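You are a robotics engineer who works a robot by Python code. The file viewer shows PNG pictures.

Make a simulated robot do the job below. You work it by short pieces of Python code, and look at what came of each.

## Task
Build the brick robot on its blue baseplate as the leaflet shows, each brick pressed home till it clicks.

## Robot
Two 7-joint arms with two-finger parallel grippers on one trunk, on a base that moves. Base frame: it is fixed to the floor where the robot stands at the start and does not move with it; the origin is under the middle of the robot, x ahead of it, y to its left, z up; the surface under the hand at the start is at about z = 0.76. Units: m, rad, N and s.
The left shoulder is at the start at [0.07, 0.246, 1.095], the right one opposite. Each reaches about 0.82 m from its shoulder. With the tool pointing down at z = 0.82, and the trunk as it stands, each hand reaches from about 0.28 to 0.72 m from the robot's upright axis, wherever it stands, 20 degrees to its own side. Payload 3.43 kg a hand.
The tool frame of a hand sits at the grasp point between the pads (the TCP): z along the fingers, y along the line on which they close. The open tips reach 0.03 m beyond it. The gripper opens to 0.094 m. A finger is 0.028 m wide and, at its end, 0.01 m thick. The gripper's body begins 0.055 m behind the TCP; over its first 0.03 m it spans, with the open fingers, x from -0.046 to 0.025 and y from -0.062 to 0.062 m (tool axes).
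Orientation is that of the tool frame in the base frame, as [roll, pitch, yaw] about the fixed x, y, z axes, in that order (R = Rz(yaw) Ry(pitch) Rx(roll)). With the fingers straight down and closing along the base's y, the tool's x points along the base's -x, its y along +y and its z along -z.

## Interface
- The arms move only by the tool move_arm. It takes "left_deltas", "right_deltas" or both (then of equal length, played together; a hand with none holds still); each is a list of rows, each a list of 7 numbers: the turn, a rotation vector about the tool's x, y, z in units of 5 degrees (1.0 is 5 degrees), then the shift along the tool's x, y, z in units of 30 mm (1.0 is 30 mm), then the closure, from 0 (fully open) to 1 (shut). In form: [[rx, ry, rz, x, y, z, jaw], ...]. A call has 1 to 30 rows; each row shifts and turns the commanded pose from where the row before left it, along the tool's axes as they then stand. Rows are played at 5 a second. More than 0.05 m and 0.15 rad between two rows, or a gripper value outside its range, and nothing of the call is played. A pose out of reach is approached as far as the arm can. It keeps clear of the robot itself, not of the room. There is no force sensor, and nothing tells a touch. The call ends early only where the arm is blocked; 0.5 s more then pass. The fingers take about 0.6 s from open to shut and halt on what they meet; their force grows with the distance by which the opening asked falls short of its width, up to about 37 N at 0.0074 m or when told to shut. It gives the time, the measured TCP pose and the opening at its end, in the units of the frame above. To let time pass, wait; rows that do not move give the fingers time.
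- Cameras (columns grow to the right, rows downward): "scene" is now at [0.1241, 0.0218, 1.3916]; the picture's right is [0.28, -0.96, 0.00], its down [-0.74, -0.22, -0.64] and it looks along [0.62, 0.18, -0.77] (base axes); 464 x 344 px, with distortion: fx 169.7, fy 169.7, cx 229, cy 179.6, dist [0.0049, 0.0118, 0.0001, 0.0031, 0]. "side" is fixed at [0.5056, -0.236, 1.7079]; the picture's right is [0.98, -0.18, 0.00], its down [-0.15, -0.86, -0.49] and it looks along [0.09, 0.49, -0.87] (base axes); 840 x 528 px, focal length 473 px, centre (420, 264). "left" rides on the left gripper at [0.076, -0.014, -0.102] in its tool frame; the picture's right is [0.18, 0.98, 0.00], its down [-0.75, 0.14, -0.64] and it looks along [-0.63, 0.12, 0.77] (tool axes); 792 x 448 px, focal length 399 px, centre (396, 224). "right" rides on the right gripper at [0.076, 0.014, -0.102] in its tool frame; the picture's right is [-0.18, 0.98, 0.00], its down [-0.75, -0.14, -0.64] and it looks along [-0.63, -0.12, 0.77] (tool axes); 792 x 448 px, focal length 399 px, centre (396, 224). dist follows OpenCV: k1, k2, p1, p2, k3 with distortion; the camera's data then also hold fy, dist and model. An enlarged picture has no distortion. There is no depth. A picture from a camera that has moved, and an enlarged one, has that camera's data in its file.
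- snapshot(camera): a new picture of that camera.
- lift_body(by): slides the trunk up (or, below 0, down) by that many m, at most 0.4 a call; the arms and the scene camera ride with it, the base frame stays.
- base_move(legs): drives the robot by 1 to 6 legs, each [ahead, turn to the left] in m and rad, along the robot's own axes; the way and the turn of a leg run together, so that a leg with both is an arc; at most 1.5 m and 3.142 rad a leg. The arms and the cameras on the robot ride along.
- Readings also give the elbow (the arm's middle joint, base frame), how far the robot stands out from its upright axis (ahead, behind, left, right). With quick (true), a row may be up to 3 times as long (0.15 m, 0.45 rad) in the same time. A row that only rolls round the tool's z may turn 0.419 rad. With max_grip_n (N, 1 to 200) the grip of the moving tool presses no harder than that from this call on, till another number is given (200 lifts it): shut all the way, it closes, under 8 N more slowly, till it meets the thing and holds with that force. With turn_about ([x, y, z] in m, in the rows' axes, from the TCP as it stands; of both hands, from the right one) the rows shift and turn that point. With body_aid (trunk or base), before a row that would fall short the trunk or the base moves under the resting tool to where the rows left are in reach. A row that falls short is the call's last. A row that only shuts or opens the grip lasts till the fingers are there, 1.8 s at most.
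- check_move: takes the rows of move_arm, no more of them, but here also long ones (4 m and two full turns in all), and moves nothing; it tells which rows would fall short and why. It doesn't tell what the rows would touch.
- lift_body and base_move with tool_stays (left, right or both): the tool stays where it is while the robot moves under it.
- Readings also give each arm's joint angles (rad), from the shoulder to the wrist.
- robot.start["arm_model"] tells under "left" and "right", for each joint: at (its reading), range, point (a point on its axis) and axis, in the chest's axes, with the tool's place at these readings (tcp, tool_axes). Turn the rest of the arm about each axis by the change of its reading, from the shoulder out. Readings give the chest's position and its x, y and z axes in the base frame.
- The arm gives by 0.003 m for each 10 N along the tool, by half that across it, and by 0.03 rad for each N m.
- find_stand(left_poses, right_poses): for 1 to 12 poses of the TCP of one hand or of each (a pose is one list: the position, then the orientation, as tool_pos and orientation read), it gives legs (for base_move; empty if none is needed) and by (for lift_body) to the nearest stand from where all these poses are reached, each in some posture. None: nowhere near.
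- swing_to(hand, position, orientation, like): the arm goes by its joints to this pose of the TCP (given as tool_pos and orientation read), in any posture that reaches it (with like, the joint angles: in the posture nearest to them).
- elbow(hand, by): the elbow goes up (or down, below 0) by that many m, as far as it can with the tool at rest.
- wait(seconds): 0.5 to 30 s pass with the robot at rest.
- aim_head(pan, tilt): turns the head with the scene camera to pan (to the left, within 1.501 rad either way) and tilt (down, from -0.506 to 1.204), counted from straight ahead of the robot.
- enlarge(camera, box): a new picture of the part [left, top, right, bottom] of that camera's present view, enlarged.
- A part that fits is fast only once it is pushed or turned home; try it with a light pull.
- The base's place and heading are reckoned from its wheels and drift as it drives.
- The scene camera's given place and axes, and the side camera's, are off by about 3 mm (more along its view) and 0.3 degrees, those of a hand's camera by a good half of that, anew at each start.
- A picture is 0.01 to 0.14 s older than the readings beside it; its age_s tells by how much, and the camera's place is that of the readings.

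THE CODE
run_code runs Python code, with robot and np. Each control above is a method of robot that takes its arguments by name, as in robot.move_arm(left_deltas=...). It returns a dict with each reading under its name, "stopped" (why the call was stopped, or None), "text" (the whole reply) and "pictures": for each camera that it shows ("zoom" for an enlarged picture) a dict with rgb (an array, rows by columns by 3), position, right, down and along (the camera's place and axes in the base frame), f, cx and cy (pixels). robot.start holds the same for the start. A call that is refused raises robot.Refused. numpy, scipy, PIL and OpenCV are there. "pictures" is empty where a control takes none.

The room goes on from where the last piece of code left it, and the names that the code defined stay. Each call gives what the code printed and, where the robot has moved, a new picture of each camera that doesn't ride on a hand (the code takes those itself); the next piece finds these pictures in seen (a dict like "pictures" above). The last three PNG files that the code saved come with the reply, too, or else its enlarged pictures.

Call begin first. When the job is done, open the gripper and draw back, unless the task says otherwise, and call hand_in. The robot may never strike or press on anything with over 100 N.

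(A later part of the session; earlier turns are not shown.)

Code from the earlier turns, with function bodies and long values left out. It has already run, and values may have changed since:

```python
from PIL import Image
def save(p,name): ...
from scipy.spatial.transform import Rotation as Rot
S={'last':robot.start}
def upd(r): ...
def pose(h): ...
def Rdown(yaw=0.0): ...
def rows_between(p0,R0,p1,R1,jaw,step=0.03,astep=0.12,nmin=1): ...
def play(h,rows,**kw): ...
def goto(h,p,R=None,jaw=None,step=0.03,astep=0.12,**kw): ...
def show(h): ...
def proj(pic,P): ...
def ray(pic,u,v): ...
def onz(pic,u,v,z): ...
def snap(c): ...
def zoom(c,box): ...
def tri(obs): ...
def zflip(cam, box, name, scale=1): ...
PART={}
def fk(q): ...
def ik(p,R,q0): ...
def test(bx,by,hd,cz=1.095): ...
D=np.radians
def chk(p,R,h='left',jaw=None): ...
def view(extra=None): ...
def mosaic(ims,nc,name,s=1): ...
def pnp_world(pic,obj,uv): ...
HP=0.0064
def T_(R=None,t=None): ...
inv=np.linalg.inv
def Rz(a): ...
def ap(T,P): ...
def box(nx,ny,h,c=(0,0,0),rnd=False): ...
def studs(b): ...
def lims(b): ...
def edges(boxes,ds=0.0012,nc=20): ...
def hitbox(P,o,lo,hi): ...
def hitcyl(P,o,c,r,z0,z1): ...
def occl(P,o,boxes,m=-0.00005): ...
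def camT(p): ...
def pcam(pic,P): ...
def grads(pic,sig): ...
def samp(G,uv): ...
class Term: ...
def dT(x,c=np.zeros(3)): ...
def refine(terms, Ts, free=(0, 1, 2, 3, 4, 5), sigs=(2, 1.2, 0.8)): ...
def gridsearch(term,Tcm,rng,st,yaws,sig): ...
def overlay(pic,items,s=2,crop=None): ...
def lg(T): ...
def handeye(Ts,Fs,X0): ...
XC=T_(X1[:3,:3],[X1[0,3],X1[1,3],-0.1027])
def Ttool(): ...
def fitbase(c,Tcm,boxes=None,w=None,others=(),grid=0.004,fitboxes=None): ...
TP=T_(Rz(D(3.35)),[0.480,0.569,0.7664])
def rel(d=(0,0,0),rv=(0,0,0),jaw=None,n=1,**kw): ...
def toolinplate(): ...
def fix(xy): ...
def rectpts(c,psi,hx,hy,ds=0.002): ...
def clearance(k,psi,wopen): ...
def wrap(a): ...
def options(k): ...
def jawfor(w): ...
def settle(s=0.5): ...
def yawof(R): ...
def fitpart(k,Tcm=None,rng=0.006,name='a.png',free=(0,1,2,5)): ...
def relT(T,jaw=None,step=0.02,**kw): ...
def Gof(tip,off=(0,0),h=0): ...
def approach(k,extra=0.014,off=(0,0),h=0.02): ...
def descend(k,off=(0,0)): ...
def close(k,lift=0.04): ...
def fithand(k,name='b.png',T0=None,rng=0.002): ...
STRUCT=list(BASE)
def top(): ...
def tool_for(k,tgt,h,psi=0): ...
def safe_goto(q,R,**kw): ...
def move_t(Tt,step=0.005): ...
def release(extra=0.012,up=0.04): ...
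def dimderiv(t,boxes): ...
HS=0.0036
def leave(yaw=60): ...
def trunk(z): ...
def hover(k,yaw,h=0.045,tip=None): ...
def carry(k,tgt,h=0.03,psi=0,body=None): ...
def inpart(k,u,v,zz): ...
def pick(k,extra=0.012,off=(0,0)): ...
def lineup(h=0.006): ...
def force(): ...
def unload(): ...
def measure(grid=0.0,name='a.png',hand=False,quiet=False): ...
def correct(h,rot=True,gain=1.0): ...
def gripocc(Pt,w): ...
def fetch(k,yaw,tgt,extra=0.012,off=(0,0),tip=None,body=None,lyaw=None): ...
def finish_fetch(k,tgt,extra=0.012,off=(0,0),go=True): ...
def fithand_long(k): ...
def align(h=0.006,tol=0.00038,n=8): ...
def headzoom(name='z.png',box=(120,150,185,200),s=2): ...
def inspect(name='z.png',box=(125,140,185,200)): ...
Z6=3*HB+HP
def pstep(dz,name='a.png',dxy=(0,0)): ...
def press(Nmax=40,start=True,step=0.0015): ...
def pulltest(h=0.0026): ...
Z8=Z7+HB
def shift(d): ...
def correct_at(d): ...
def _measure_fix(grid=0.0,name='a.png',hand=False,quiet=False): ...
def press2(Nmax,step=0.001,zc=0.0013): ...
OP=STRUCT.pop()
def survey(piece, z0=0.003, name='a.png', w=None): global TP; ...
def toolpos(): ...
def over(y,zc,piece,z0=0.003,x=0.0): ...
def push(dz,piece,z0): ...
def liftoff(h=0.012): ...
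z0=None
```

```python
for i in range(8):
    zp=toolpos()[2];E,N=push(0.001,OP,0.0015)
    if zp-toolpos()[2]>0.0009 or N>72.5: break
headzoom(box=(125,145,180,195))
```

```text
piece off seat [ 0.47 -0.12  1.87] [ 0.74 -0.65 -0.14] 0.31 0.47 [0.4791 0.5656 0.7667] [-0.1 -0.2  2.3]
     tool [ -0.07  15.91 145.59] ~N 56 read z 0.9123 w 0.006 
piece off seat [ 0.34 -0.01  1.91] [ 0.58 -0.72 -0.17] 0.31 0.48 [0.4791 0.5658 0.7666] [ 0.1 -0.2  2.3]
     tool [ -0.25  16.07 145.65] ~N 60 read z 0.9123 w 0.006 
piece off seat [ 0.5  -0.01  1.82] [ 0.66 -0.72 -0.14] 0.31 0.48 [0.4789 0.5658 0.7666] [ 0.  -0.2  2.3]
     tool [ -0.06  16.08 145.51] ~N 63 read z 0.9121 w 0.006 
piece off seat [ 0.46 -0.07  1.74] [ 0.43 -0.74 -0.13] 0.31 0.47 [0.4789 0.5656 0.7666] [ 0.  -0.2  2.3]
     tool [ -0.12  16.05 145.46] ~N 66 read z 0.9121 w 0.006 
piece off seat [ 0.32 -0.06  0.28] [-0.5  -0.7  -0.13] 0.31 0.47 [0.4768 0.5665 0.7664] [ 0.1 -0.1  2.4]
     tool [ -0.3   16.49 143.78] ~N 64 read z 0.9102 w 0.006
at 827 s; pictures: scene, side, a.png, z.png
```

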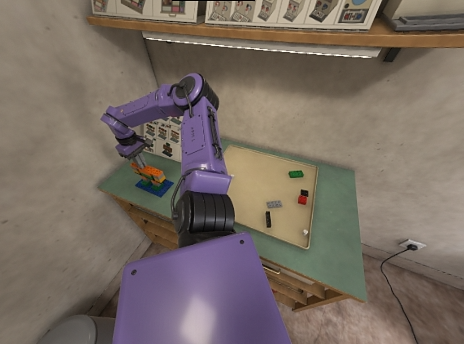

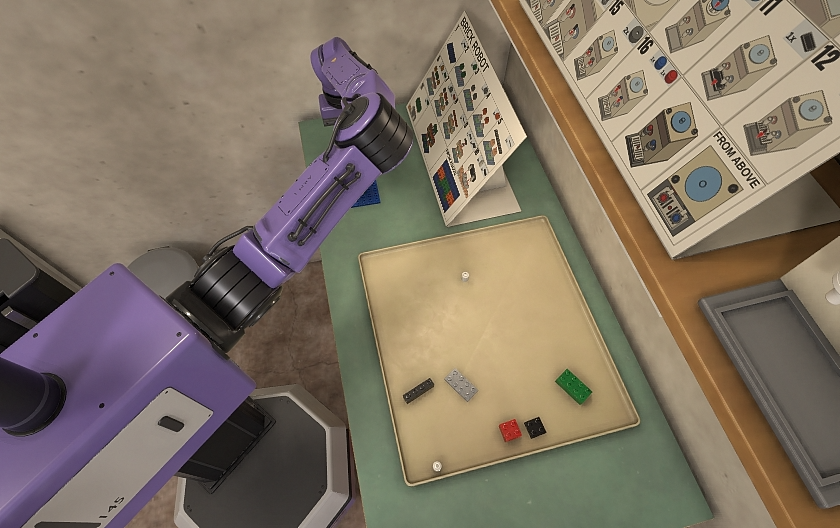

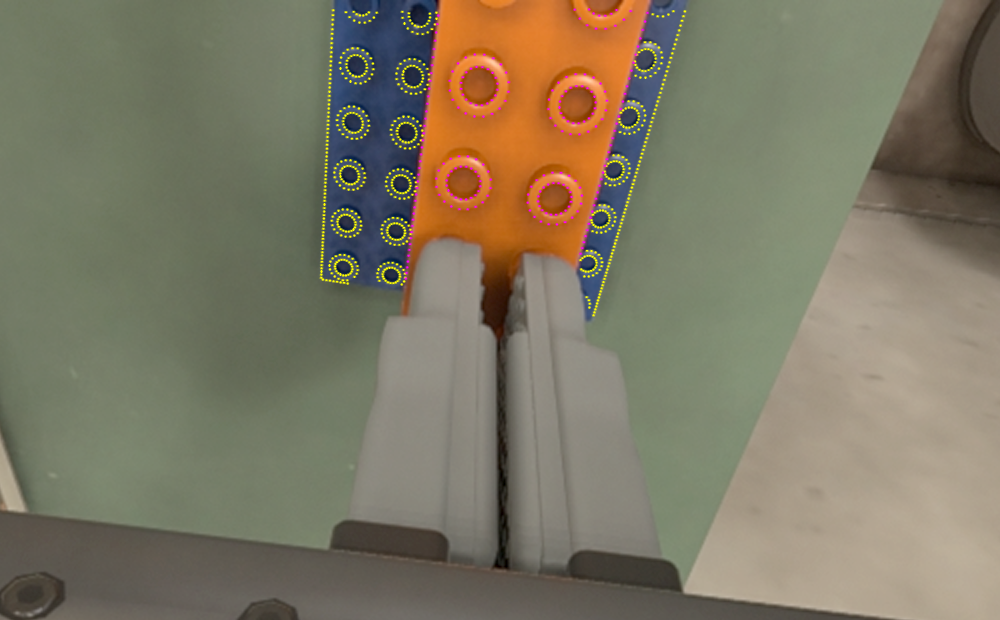

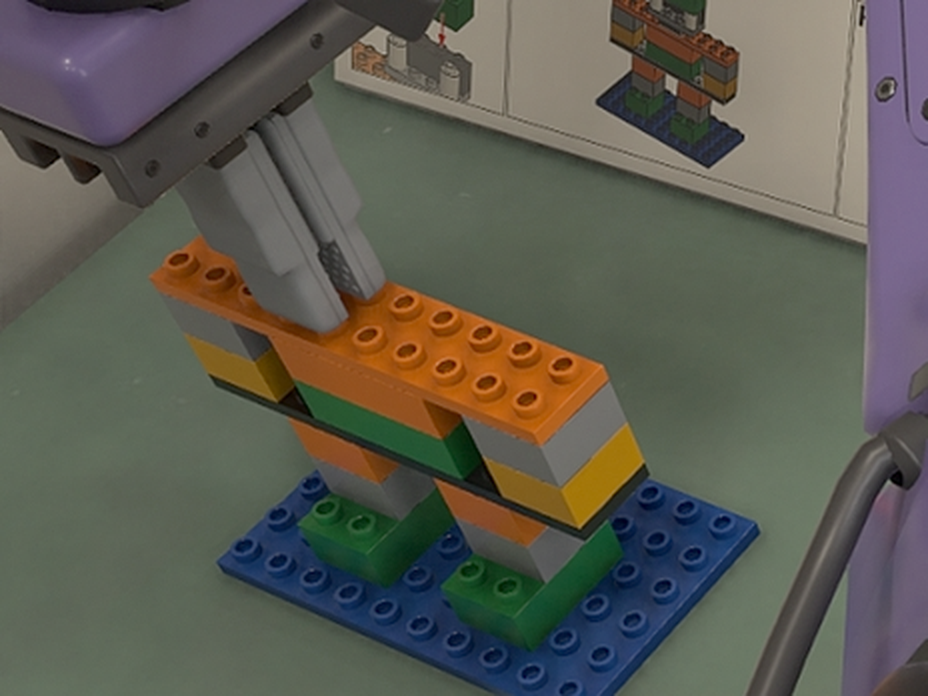

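```python
liftoff()
over(-0.036,Z8+0.001+HP+HS,OP,z0=0.0003)
for i in range(16):
    zp=toolpos()[2];E,N=push(0.0015 if i<4 else 0.002,OP,0.0003)
    if N>42: break
headzoom(box=(125,145,180,195))
```

```text
piece off seat [ 0.35 -0.21  0.7 ] [ 0.2  -0.89 -0.19] 0.31 0.45 [0.4783 0.5656 0.7666] [ 0.1 -0.1  2.3]
piece off seat [ 0.29 -0.14  0.83] [ 0.37 -0.8  -0.18] 0.31 0.45 [0.4781 0.5652 0.7657] [ 0.1 -0.1  2.4]
piece off seat [ 0.45 -0.08  1.09] [ 0.64 -0.97 -0.3 ] 0.31 0.44 [0.478  0.5647 0.766 ] [-0.  -0.1  2.3]
tool [  0.17 -35.73 147.24]
piece off seat [ 0.45 -0.09  1.2 ] [ 0.73 -1.11 -0.3 ] 0.31 0.44 [0.4779 0.5649 0.7661] [-0.  -0.1  2.3]
     tool [  0.27 -35.7  146.03] ~N 1 read z 0.9121 w 0.006 
piece off seat [ 0.2   0.11 -0.63] [-0.32 -0.67 -0.17] 0.32 0.43 [0.478  0.5657 0.7658] [ 0.  -0.1  2.3]
     tool [  0.32 -35.64 144.24] ~N 0 read z 0.91 w 0.006 
piece off seat [ 0.32  0.12 -0.65] [-0.3  -0.81 -0.26] 0.32 0.43 [0.4778 0.5656 0.7659] [-0.  -0.   2.3]
     tool [  0.25 -35.62 143.8 ] ~N 4 read z 0.9097 w 0.006 
piece off seat [ 0.3   0.12 -0.57] [-0.27 -0.8  -0.25] 0.32 0.44 [0.4779 0.5659 0.7658] [ 0.1 -0.   2.3]
     tool [  0.17 -35.63 143.79] ~N 9 read z 0.9096 w 0.006 
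piece off seat [ 0.31  0.09 -0.6 ] [-0.34 -0.75 -0.25] 0.32 0.43 [0.4776 0.5658 0.7658] [0.1 0.1 2.3]
     tool [  0.12 -35.66 143.78] ~N 15 read z 0.9095 w 0.006 
piece off seat [ 0.31  0.11 -0.45] [-0.21 -0.68 -0.25] 0.32 0.44 [0.4777 0.5659 0.7658] [ 0.1 -0.   2.4]
     tool [  0.06 -35.69 143.75] ~N 22 read z 0.9095 w 0.0062 
piece off seat [ 0.31  0.12 -0.47] [-0.21 -0.74 -0.25] 0.32 0.44 [0.4776 0.5658 0.7661] [0.1 0.  2.4]
     tool [  0.04 -35.71 143.73] ~N 28 read z 0.9098 w 0.0062 
piece off seat [ 0.3   0.12 -0.43] [-0.16 -0.74 -0.25] 0.32 0.44 [0.4778 0.5658 0.7662] [ 0.1 -0.1  2.4]
     tool [  0.01 -35.73 143.71] ~N 35 read z 0.9098 w 0.0062 
piece off seat [ 0.3   0.16 -0.56] [-0.05 -0.51 -0.28] 0.32 0.44 [0.4776 0.5659 0.7662] [ 0.2 -0.   2.3]
     tool [  0.02 -35.71 143.52] ~N 41 read z 0.9096 w 0.0062 
piece off seat [ 0.51 -0.07  1.11] [ 0.82 -1.02 -0.35] 0.32 0.44 [0.4777 0.5659 0.7661] [ 0.2 -0.   2.2]
     tool [  0.06 -35.74 143.5 ] ~N 48 read z 0.9095 w 0.0062
at 847 s; pictures: scene, side, a.png, z.png
```

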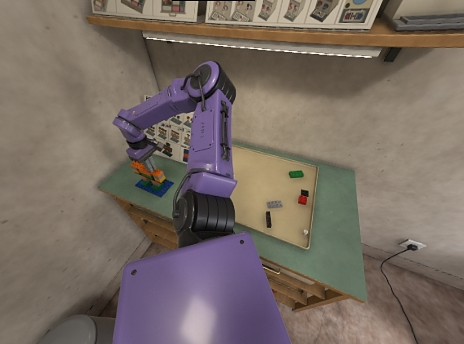

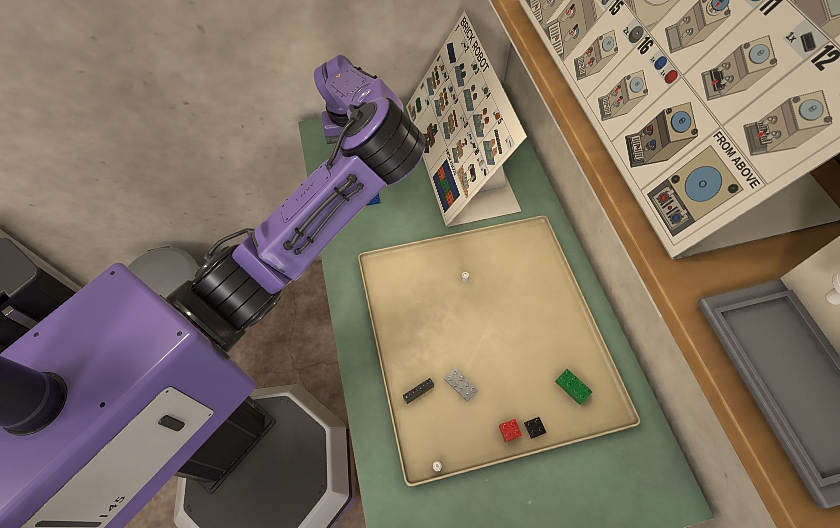

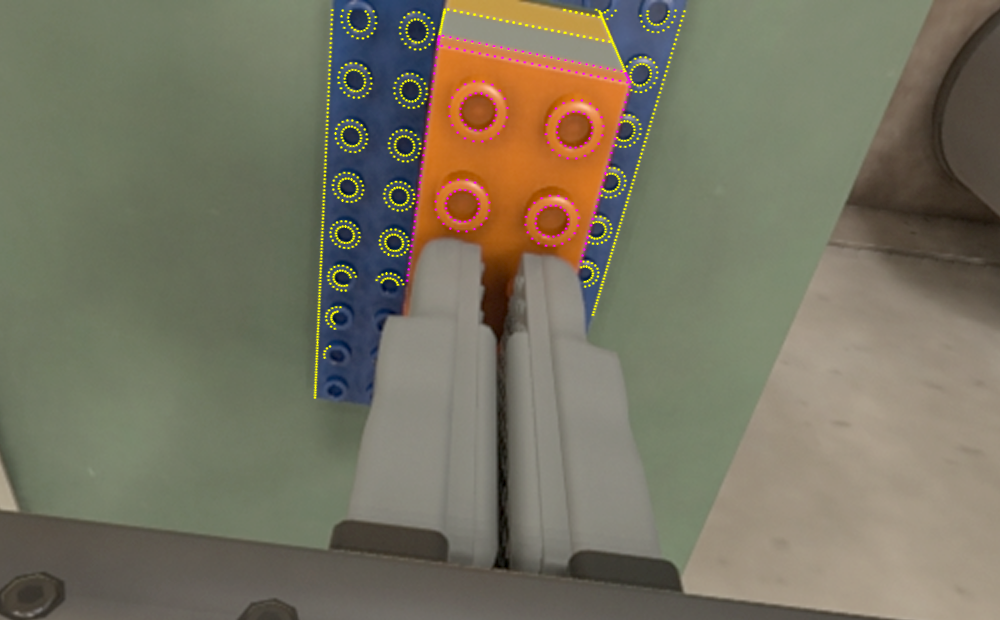

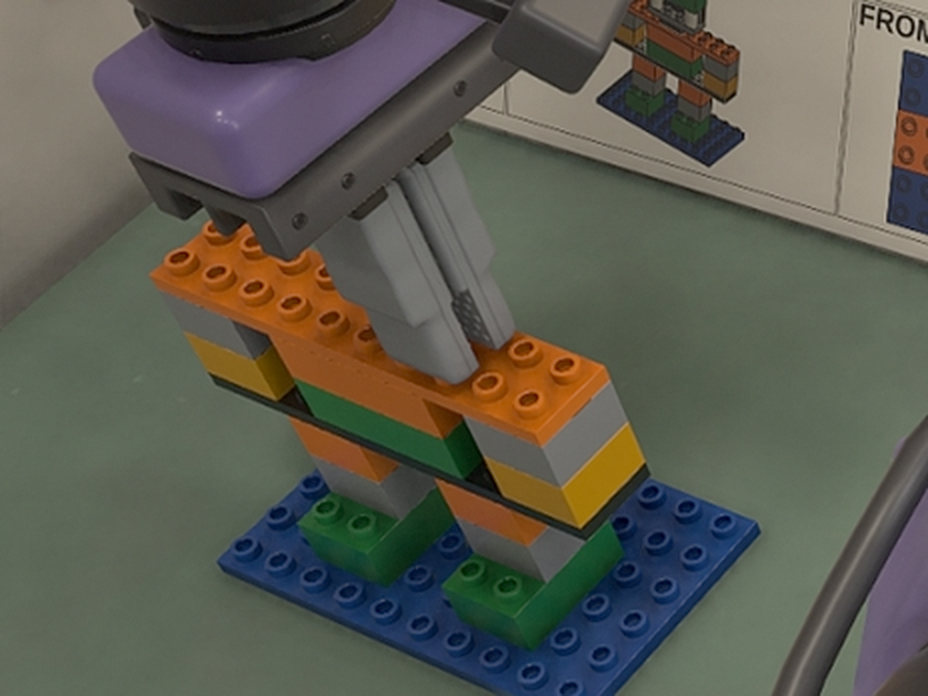

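```python
liftoff(0.03);STRUCT.append(OP)
def Rtilt(yaw,t): return Rz(D(yaw))@Rot.from_euler('y',-D(t)).as_matrix()@Rdown(0)
def zoomat(P,half=70,gam=0.7):
    F=inv(Ttool()@XC)@TP;c=dict(f=399.4,cx=396,cy=224);uv=pcam(c,ap(F,np.array([P])))[0]
    hh=half*448/792;u=np.clip(uv[0],half,792-half);v=np.clip(uv[1],hh,448-hh)
    z=zoom('left',[u-half,v-hh,u+half,v+hh]);return (255*(z['rgb'][::-1,::-1]/255.)**gam).astype(np.uint8)
safe_goto([0.48,0.44,0.95],Rdown(D(92)),jaw=0)
safe_goto([0.485,0.43,0.90],Rtilt(92,22));settle();settle();show('left')
a=zoomat([0,-0.08,Z8],66);b=view()['rgb'][::-1,::-1]
mosaic([a,b],1,'a.png',1.3)
```

```text
left [0.4851 0.4306 0.9002] [ 3.141  0.381 -1.536] 0.094 [2.211, 0.45, -1.621, 2.335, 1.663, -0.759, -0.225] t 855.2
at 855 s; pictures: scene, side, a.png
```

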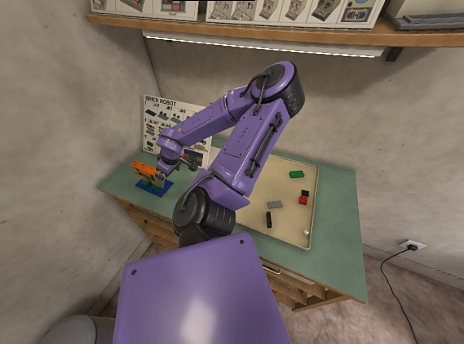

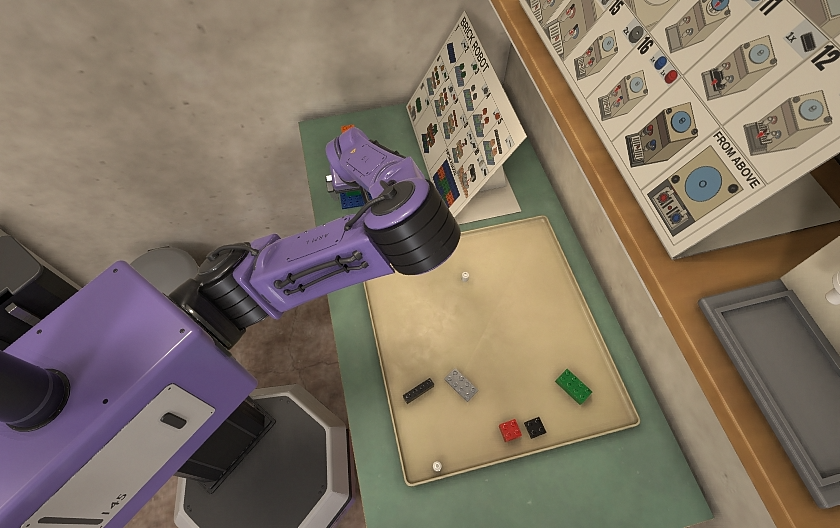

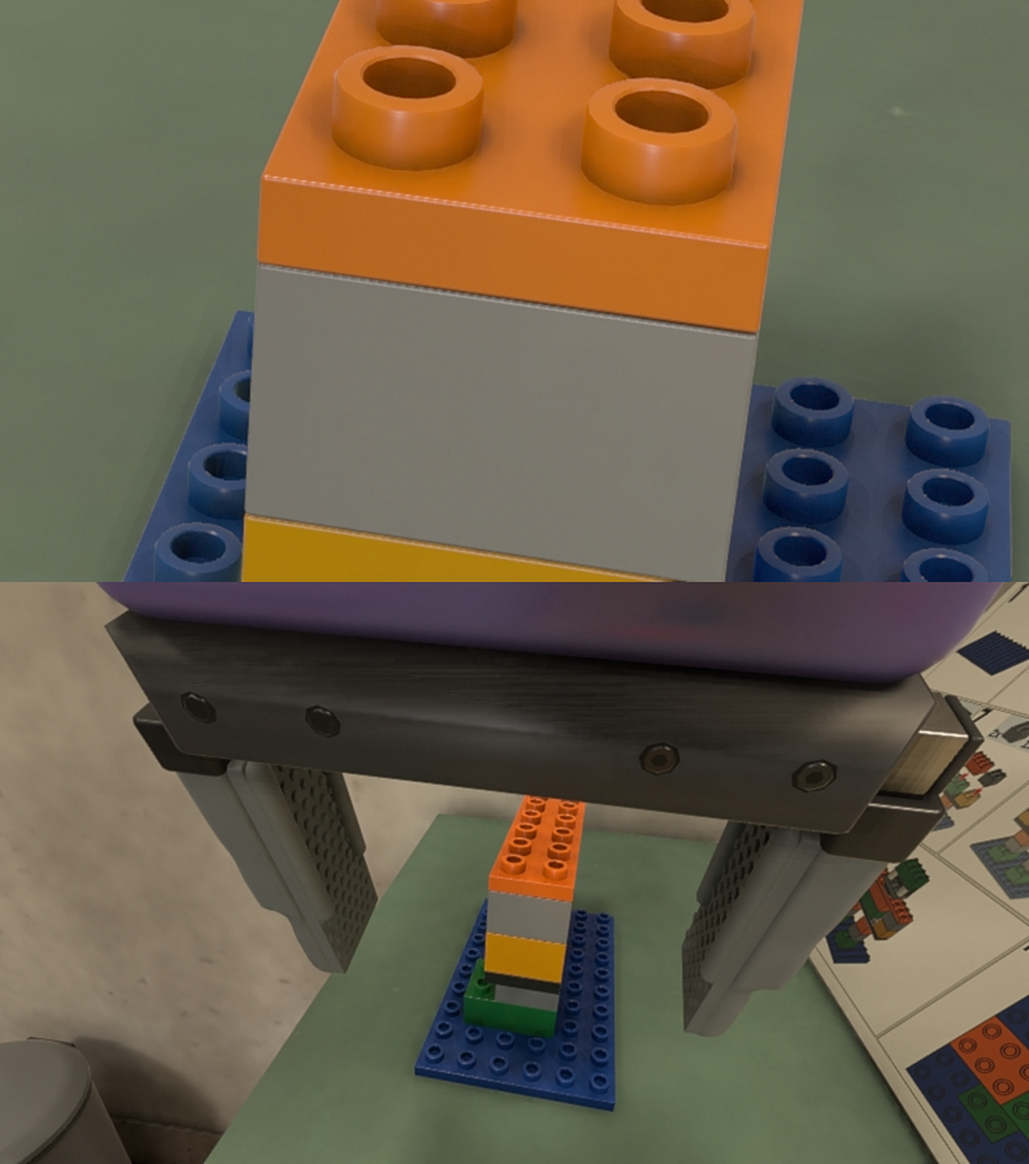

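```python
safe_goto([0.48,0.43,0.96],Rdown(D(80)))
safe_goto([0.42,0.50,0.96],Rdown(D(10)))
safe_goto([0.395,0.565,0.89],Rtilt(2,20));settle();settle();show('left')
mosaic([zoomat([-0.016,0.055,Z8-0.004],66),zoomat([-0.016,-0.055,Z8-0.004],66),zoomat([-0.016,0,Z8-0.004],66),view()['rgb'][::-1,::-1]],2,'a.png',1)
```

```text
left [0.3963 0.5664 0.8918] [-3.141  0.347 -3.106] 0.094 [2.955, 1.161, -2.532, 1.744, 1.97, -1.618, -1.824] t 862.1
at 862 s; pictures: scene, side, a.png
```

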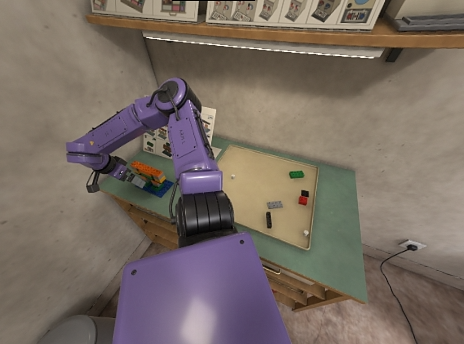

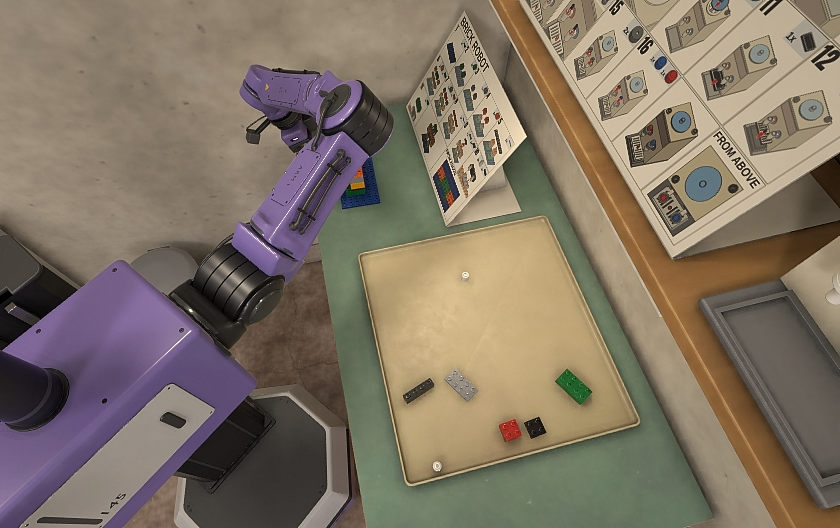

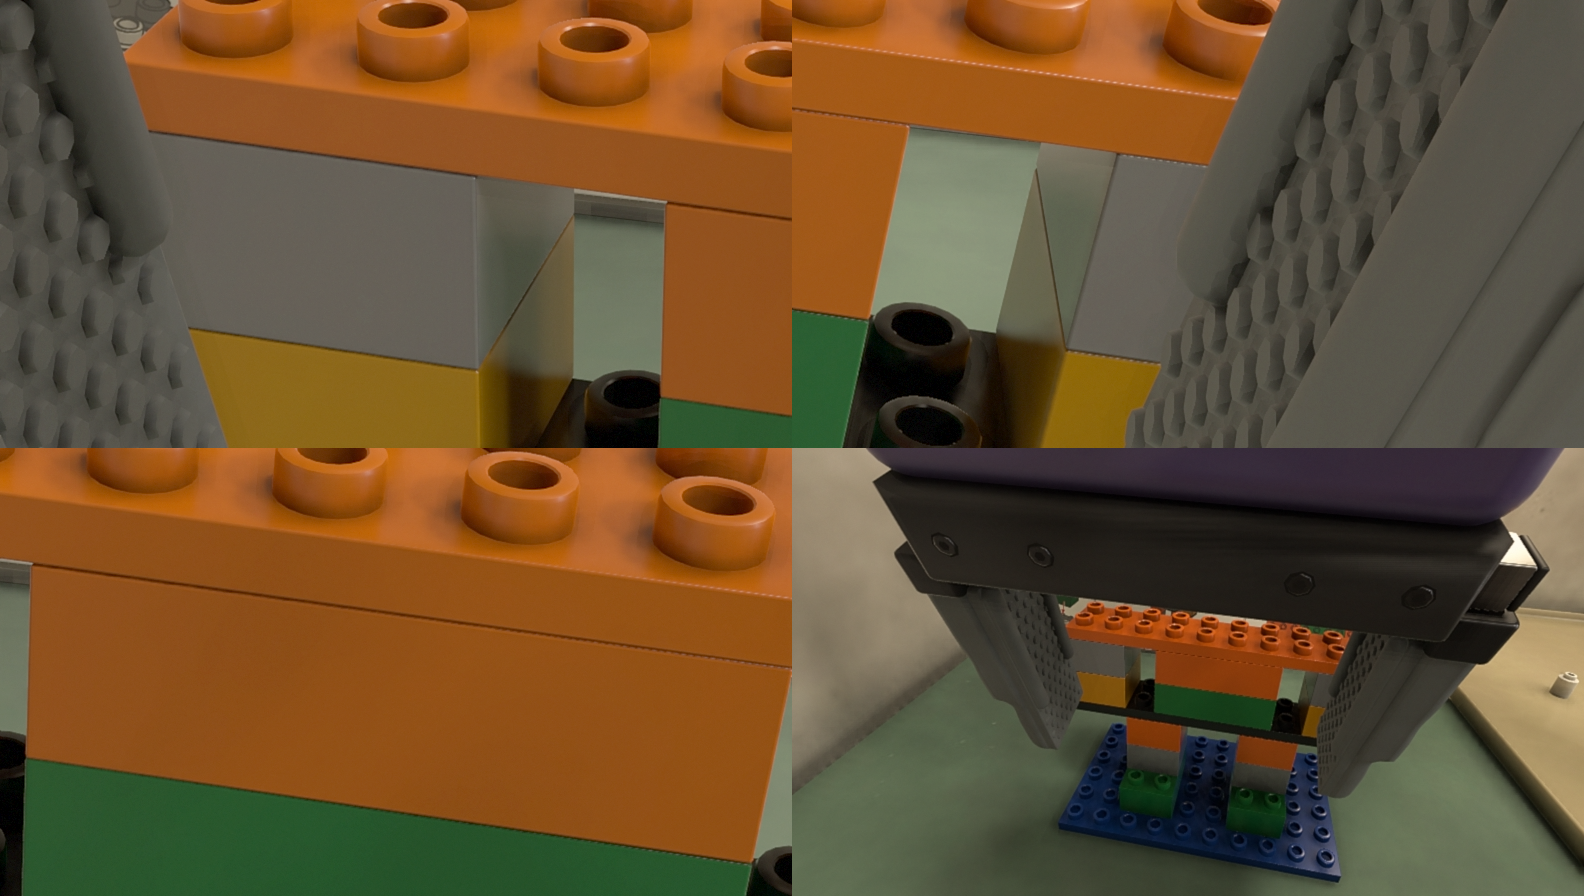

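```python
safe_goto([0.40,0.54,0.96],Rdown(D(2)))
safe_goto([0.48,0.47,0.96],Rdown(D(92)))
STRUCT.pop()
over(-0.062,Z8+0.001+HP+HS,OP,z0=0.0,x=0.0015)
for i in range(16):
    zp=toolpos()[2];E,N=push(0.0015,OP,0.0)
    if N>28: break
liftoff(0.03);STRUCT.append(OP)
safe_goto([0.48,0.44,0.95],Rdown(D(92)),jaw=0)
safe_goto([0.485,0.43,0.90],Rtilt(92,22));settle();settle();show('left')
mosaic([zoomat([0,-0.08,Z8],66),zoomat([0,-0.08,Z6+0.005],66)],1,'a.png',1.3)
```

```text
piece off seat [0.68 0.32 0.48] [ 0.56 -1.39 -0.6 ] 0.37 0.42 [0.4779 0.5661 0.7662] [0.1 0.1 2.3]
piece off seat [0.39 0.31 0.66] [ 0.6  -0.51 -0.32] 0.33 0.44 [0.4782 0.5661 0.7657] [0.2 0.  2.4]
piece off seat [ 0.58  0.23 -0.32] [-0.2  -0.77 -0.45] 0.34 0.46 [0.4783 0.5641 0.7666] [0.2 0.  2.4]
tool [  1.76 -61.62 147.28]
piece off seat [ 0.76  0.19 -0.05] [-0.1  -1.   -0.56] 0.34 0.45 [0.4772 0.5648 0.7657] [0.2 0.  2.4]
     tool [  1.82 -61.64 146.2 ] ~N 1 read z 0.9117 w 0.0062 
piece off seat [ 0.66  0.23 -0.25] [-0.16 -0.72 -0.5 ] 0.34 0.46 [0.4781 0.5639 0.7668] [0.2 0.  2.4]
     tool [  1.91 -61.62 145.04] ~N 3 read z 0.9116 w 0.0062 
piece off seat [ 0.54  0.26 -0.87] [-0.48 -0.81 -0.41] 0.34 0.46 [0.4771 0.566  0.7661] [ 0.2 -0.   2.4]
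     tool [  1.94 -61.6  143.46] ~N 2 read z 0.9094 w 0.0063 
piece off seat [ 0.54  0.25 -0.48] [-0.22 -0.54 -0.41] 0.34 0.45 [0.477  0.566  0.7661] [ 0.2 -0.   2.4]
     tool [  1.89 -61.61 143.39] ~N 7 read z 0.9093 w 0.0063 
piece off seat [ 0.67  0.26 -0.61] [-0.28 -0.85 -0.51] 0.34 0.46 [0.477  0.5659 0.7661] [ 0.2 -0.   2.4]
     tool [  1.88 -61.59 143.36] ~N 12 read z 0.9093 w 0.0063 
piece off seat [ 0.81  0.19 -0.76] [-0.49 -1.12 -0.59] 0.34 0.46 [0.4769 0.5659 0.7661] [0.2 0.  2.4]
     tool [  1.87 -61.59 143.35] ~N 17 read z 0.9093 w 0.0063 
piece off seat [ 0.96  0.13 -0.7 ] [-0.52 -1.24 -0.68] 0.34 0.46 [0.4771 0.566  0.7661] [ 0.2 -0.   2.3]
     tool [  1.87 -61.62 143.33] ~N 22 read z 0.9092 w 0.0063 
piece off seat [ 0.94  0.17 -0.63] [-0.42 -1.28 -0.68] 0.33 0.45 [0.477  0.5658 0.7661] [ 0.2 -0.   2.3]
     tool [  1.85 -61.61 143.33] ~N 27 read z 0.9092 w 0.0063 
piece off seat [ 1.04  0.14 -0.5 ] [-0.36 -1.13 -0.76] 0.34 0.45 [0.4771 0.5657 0.766 ] [ 0.2 -0.1  2.4]
     tool [  1.81 -61.53 143.27] ~N 32 read z 0.9091 w 0.0063 
left [0.4856 0.4305 0.9021] [ 3.14   0.384 -1.538] 0.0941 [2.026, 0.452, -1.583, 2.34, 1.815, -0.929, -0.19] t 889.5
at 890 s; pictures: scene, side, a.png
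```

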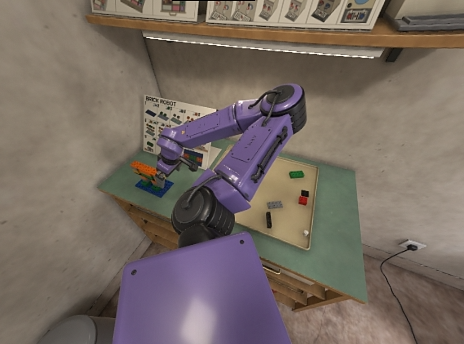

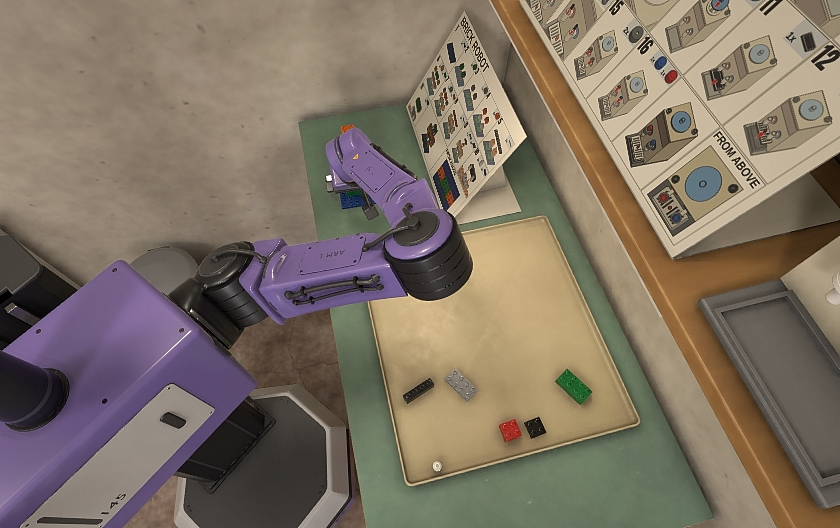

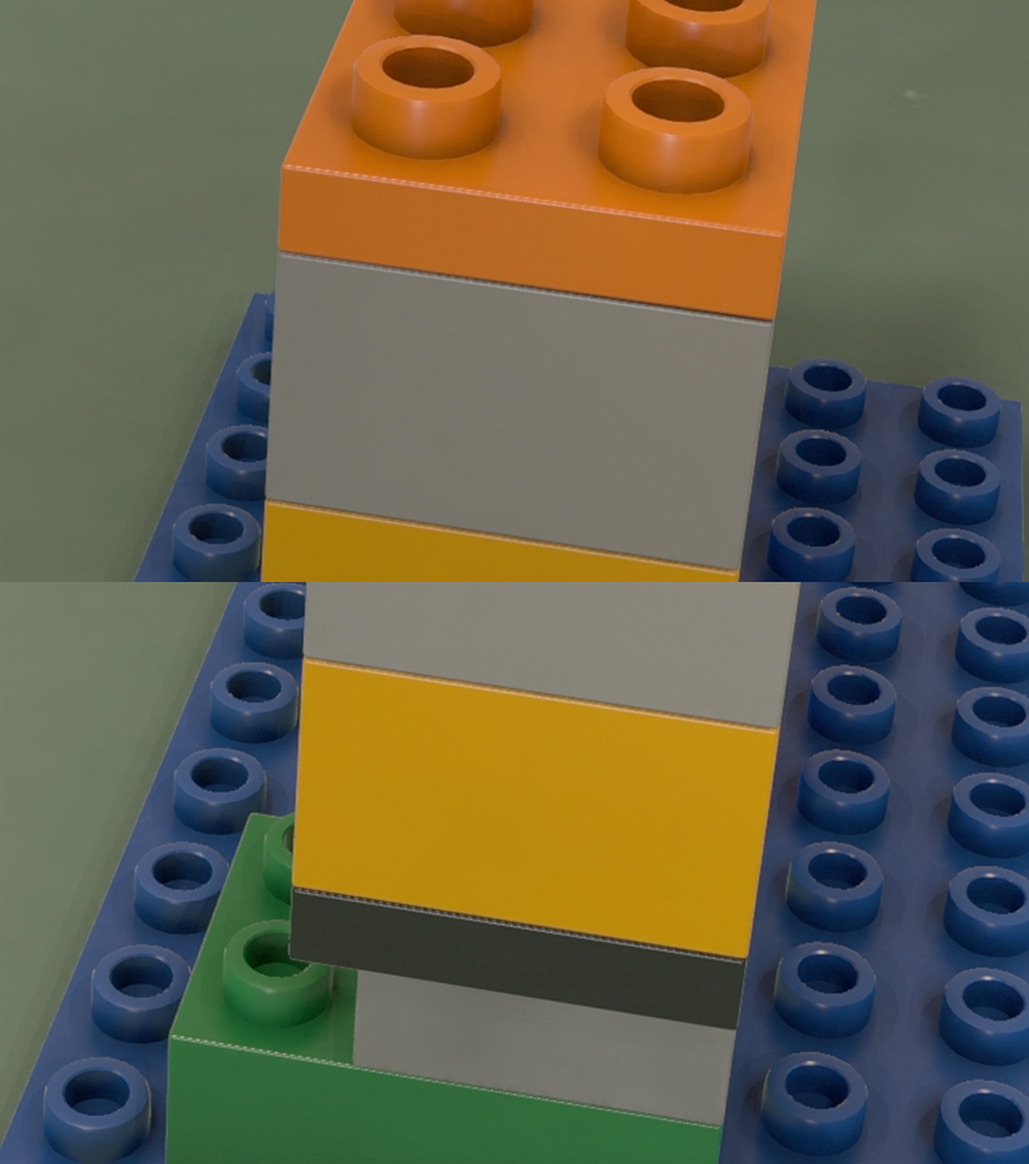

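```python
Z9=Z8+HP
safe_goto([0.49,0.42,0.95],Rdown(D(92)))
leave(50);hover('bk22',10,tip=0.0005);fitpart('bk22');save(view(),'l.png')
```

```text
left [ 0.7512 -0.0919  0.8379] [ 3.138 -0.004 -2.965] 0.075 [2.032, -0.185, -0.742, 1.515, 1.258, -1.121, 0.367] t 899.9
fit bk22 303 0.4 world [ 0.7609 -0.0913  0.7613] -79.0 in tool [-9.9 -1.4 76.6]
at 900 s; pictures: scene, side, a.png, l.png
```

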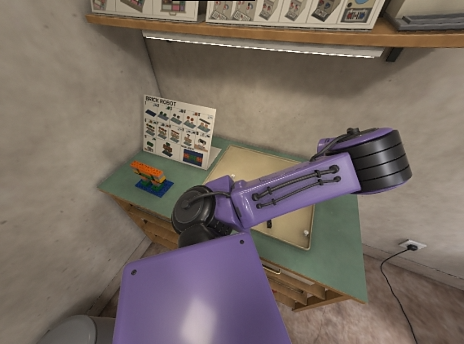

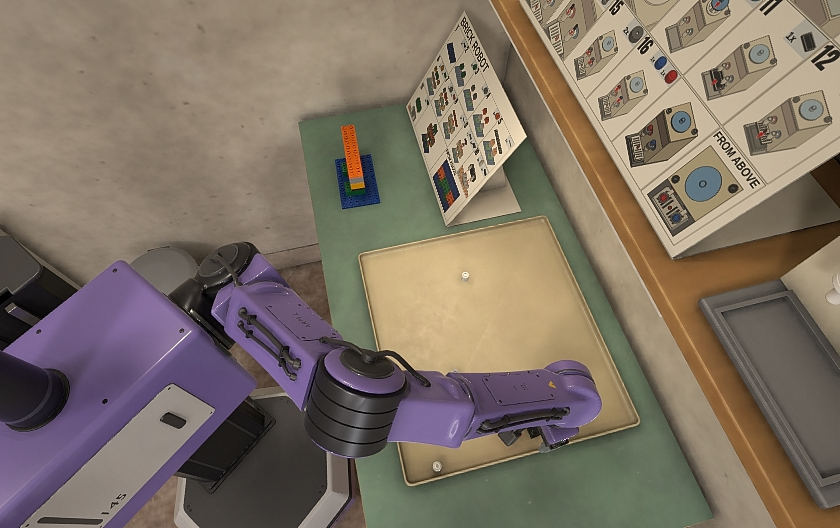

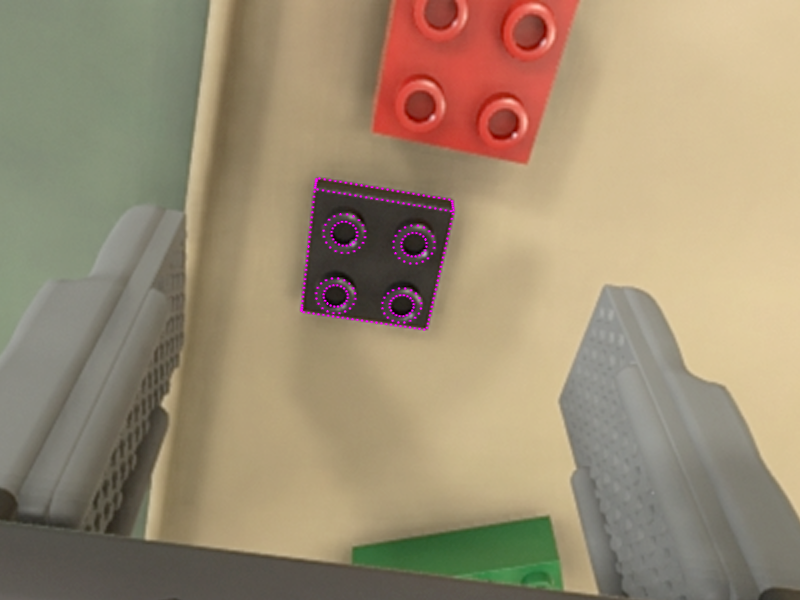

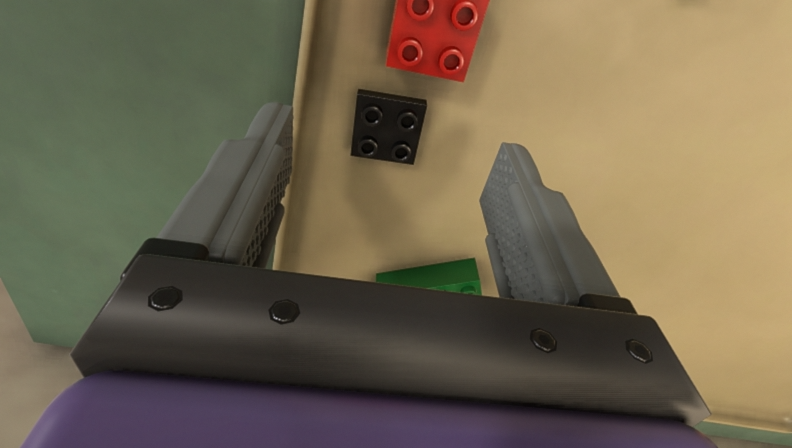

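```python
ZF=0.7638
fitpart('bk22',free=(0,1,5))
for zz in (0.0,0.012): print(zz,[np.round(inpart('bk22',u,v,zz)[:2]*1000,1) for u,v in [(304,90),(296,160),(321,90),(313,160)]])
z=zoom('left',[280,70,440,165]);save(z,'b.png')
t=Term(z,PART['bk22']['box'],PART['bk22']['Tcm'],0.075);M,sc=refine([t],[PART['bk22']['Tcm']],free=(0,1,2,5),sigs=(3,2,1.3));print(np.round(lg(M)*1000,2),sc)
```

```text
fit bk22 302 0.39 world [ 0.7595 -0.0918  0.7638] -78.9 in tool [-8.4 -1.6 74.1]
0.0 [array([ 39.4, -10.7]), array([42.7, 26.7]), array([ 31.9, -12. ]), array([34.2, 25.3])]
0.012 [array([ 37.5, -15.8]), array([40.6, 19. ]), array([ 30.4, -17. ]), array([32.6, 17.7])]
[-0.04  0.24  0.05  0.    0.    0.78] 0.4004417962643942
at 900 s; pictures: a.png, b.png
```

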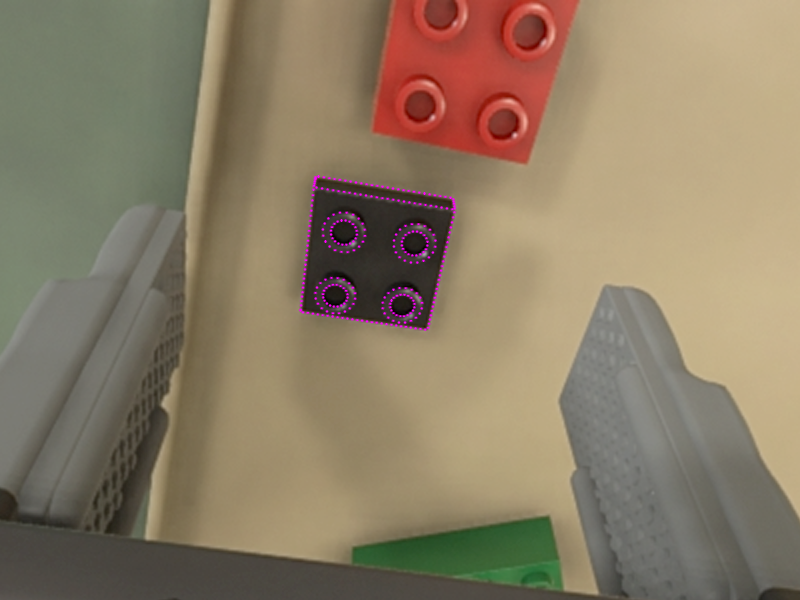

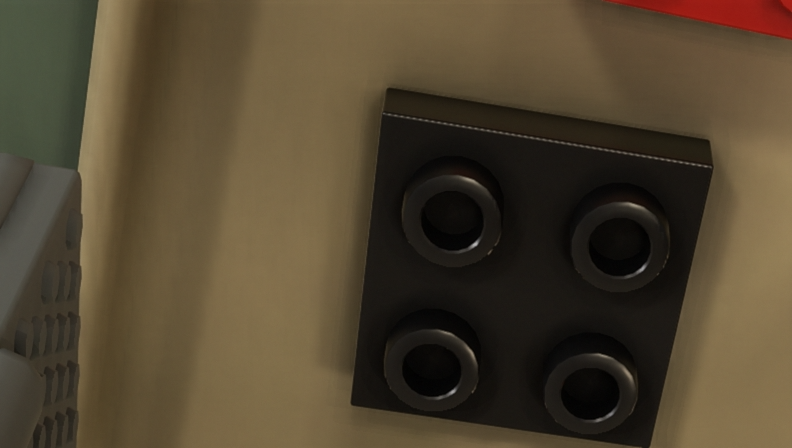

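```python
def fitpart(k,Tcm=None,rng=0.006,name='a.png',free=(0,1,2,5)):
    p=PART[k];c=view();w=S['last']['left_grip_width']
    if Tcm is None: Tcm=inv(Ttool()@XC)@T_(Rz(p['psi']),[*p['xy'],ZF])
    rnd=p['box'][0]['rnd'];fr=[f for f in free if not(rnd and f==5)]
    t=Term(c,p['box'],Tcm,w);M,sc=gridsearch(t,Tcm,rng,0.0007,[0] if rnd else D(np.array([-2,0,2])),1.2);Tcm=Tcm@M
    t=Term(c,p['box'],Tcm,w);M,sc=refine([t],[Tcm],free=[f for f in fr if f!=2],sigs=(1.2,.8));Tcm=Tcm@M
    uv=t.uv(Tcm);m=(uv.max(0)+uv.min(0))/2;hh=max(40,(uv.max(0)-uv.min(0))[1]/2+10);hw=hh*792/448
    m=np.clip(m,[hw,hh],[792-hw,448-hh]);z=zoom('left',[m[0]-hw,m[1]-hh,m[0]+hw,m[1]+hh])
    for it in range(2):
        tz=Term(z,p['box'],Tcm,w);M,sc=refine([tz],[Tcm],free=fr,sigs=(3,2,1.3) if it==0 else (1.3,));Tcm=Tcm@M
    Tw=Ttool()@XC@Tcm;p['xy']=Tw[:2,3].copy();p['psi']=np.arctan2(Tw[1,0],Tw[0,0]);p['Tcm']=Tcm
    print('fit',k,len(tz.P),round(sc,2),'world',np.round(Tw[:3,3],4),round(np.degrees(p['psi']),1),'in tool',np.round((XC@Tcm)[:3,3]*1000,1))
    S['ov']=overlay(z,[(tz.uv(Tcm),(255,0,255))],1)
    if name: Image.fromarray(S['ov']).save(name)
    return Tcm
fitpart('bk22',name=None)
finish_fetch('bk22',None,0.008,go=False)
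```

```text
fit bk22 303 0.41 world [ 0.76   -0.0916  0.7633] -79.0 in tool [-9.  -1.5 74.6]
fit bk22 303 0.39 world [ 0.7599 -0.0916  0.7638] -79.1 in tool [-0.1  0.  50.2]
fit bk22 304 0.38 world [ 0.7598 -0.0924  0.7627] -79.2 in tool [ 0.2  0.2 31.9]
left [ 0.76   -0.092   0.7946] [-3.139 -0.001 -2.947] 0.031 [1.923, -0.138, -0.728, 1.435, 1.283, -1.061, 0.356] t 904.5
left [ 0.7592 -0.091   0.8315] [-3.138 -0.001 -2.949] 0.031 [2.0, -0.168, -0.759, 1.475, 1.281, -1.131, 0.382] t 906.3
hand bk22 264 0.39 pos mm [ 1.33  0.41 31.11] rot deg [ 0.75 -0.11  0.44]
at 906 s; pictures: scene, side, a.png, p.png, b.png
```

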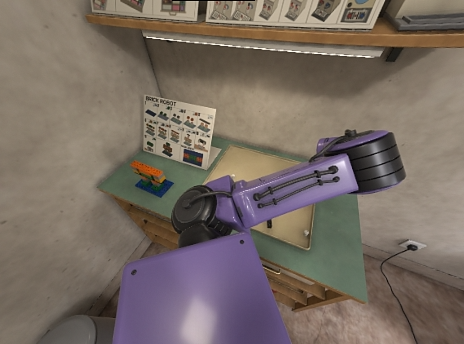

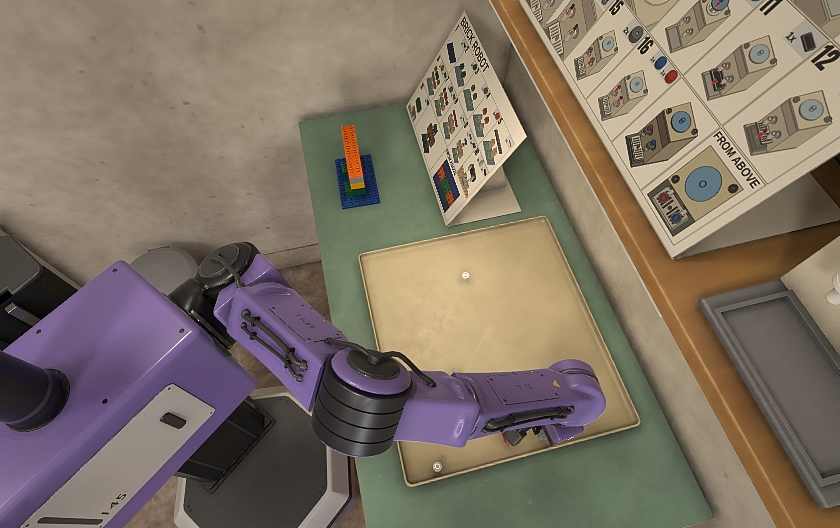

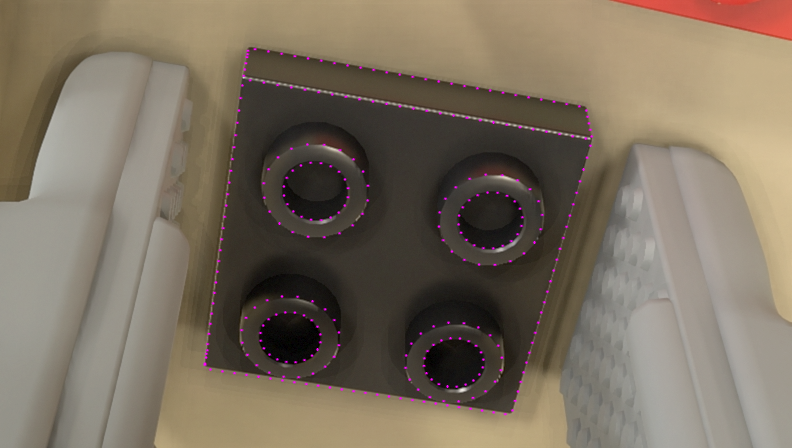

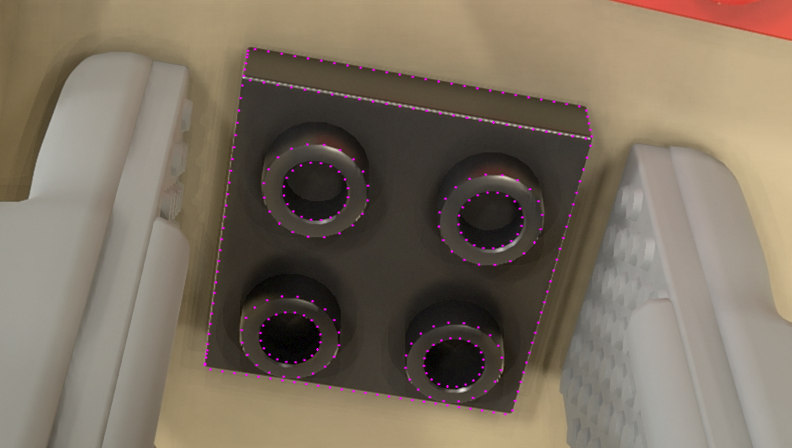

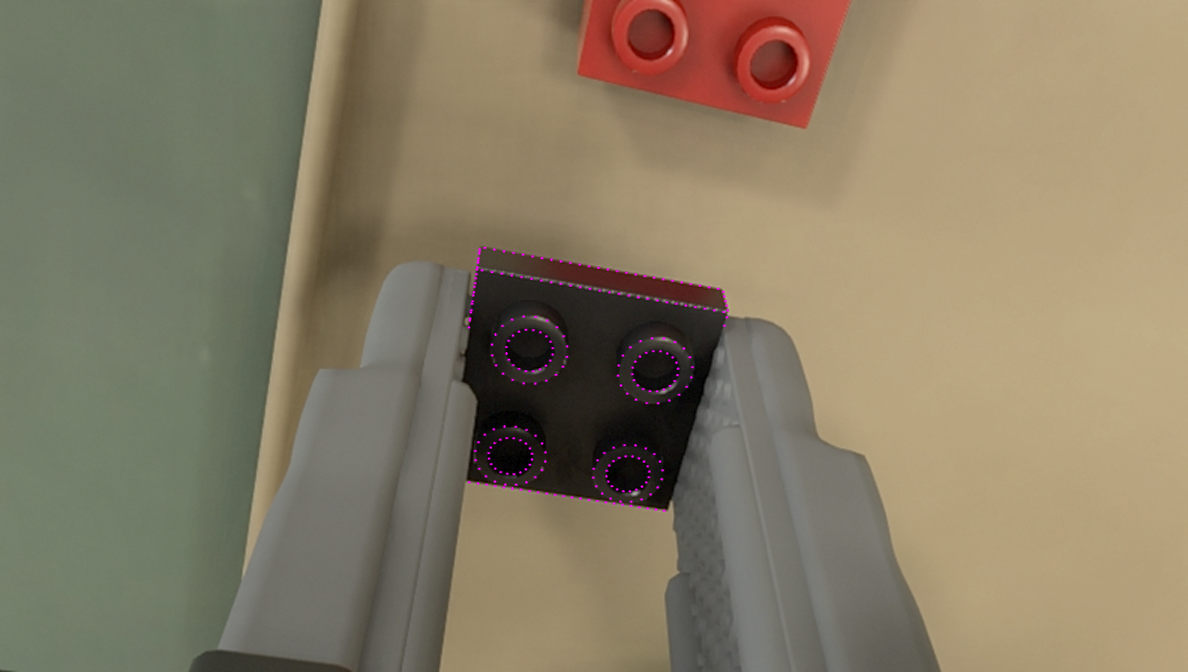

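```python
carry('bk22',(0,0,Z9),body=1.10);lineup()
```

```text
left [0.4765 0.5671 0.935 ] [ 3.129  0.    -1.516] 0.031 [2.651, 0.969, -2.14, 1.588, 1.4, -1.412, 0.23] t 917.2
  err mm [-1.18 -0.18 29.14] deg [-0.15  0.01  0.51] | n 1259 0.44 plate [0.4769 0.5664 0.766 ] [ 0.3 -0.   2.2]
  err mm [ 0.74  1.01 11.83] deg [-0.12 -0.04 -0.04] | n 1477 0.4 plate [0.4781 0.5659 0.7655] [0.2 0.1 2.3]
  err mm [ 0.31 -0.36  6.13] deg [-0.13 -0.04 -0.04] | n 1439 0.4 plate [0.4779 0.5657 0.7664] [0.1 0.1 2.3]
aligned True
at 920 s; pictures: scene, side, a.png
```

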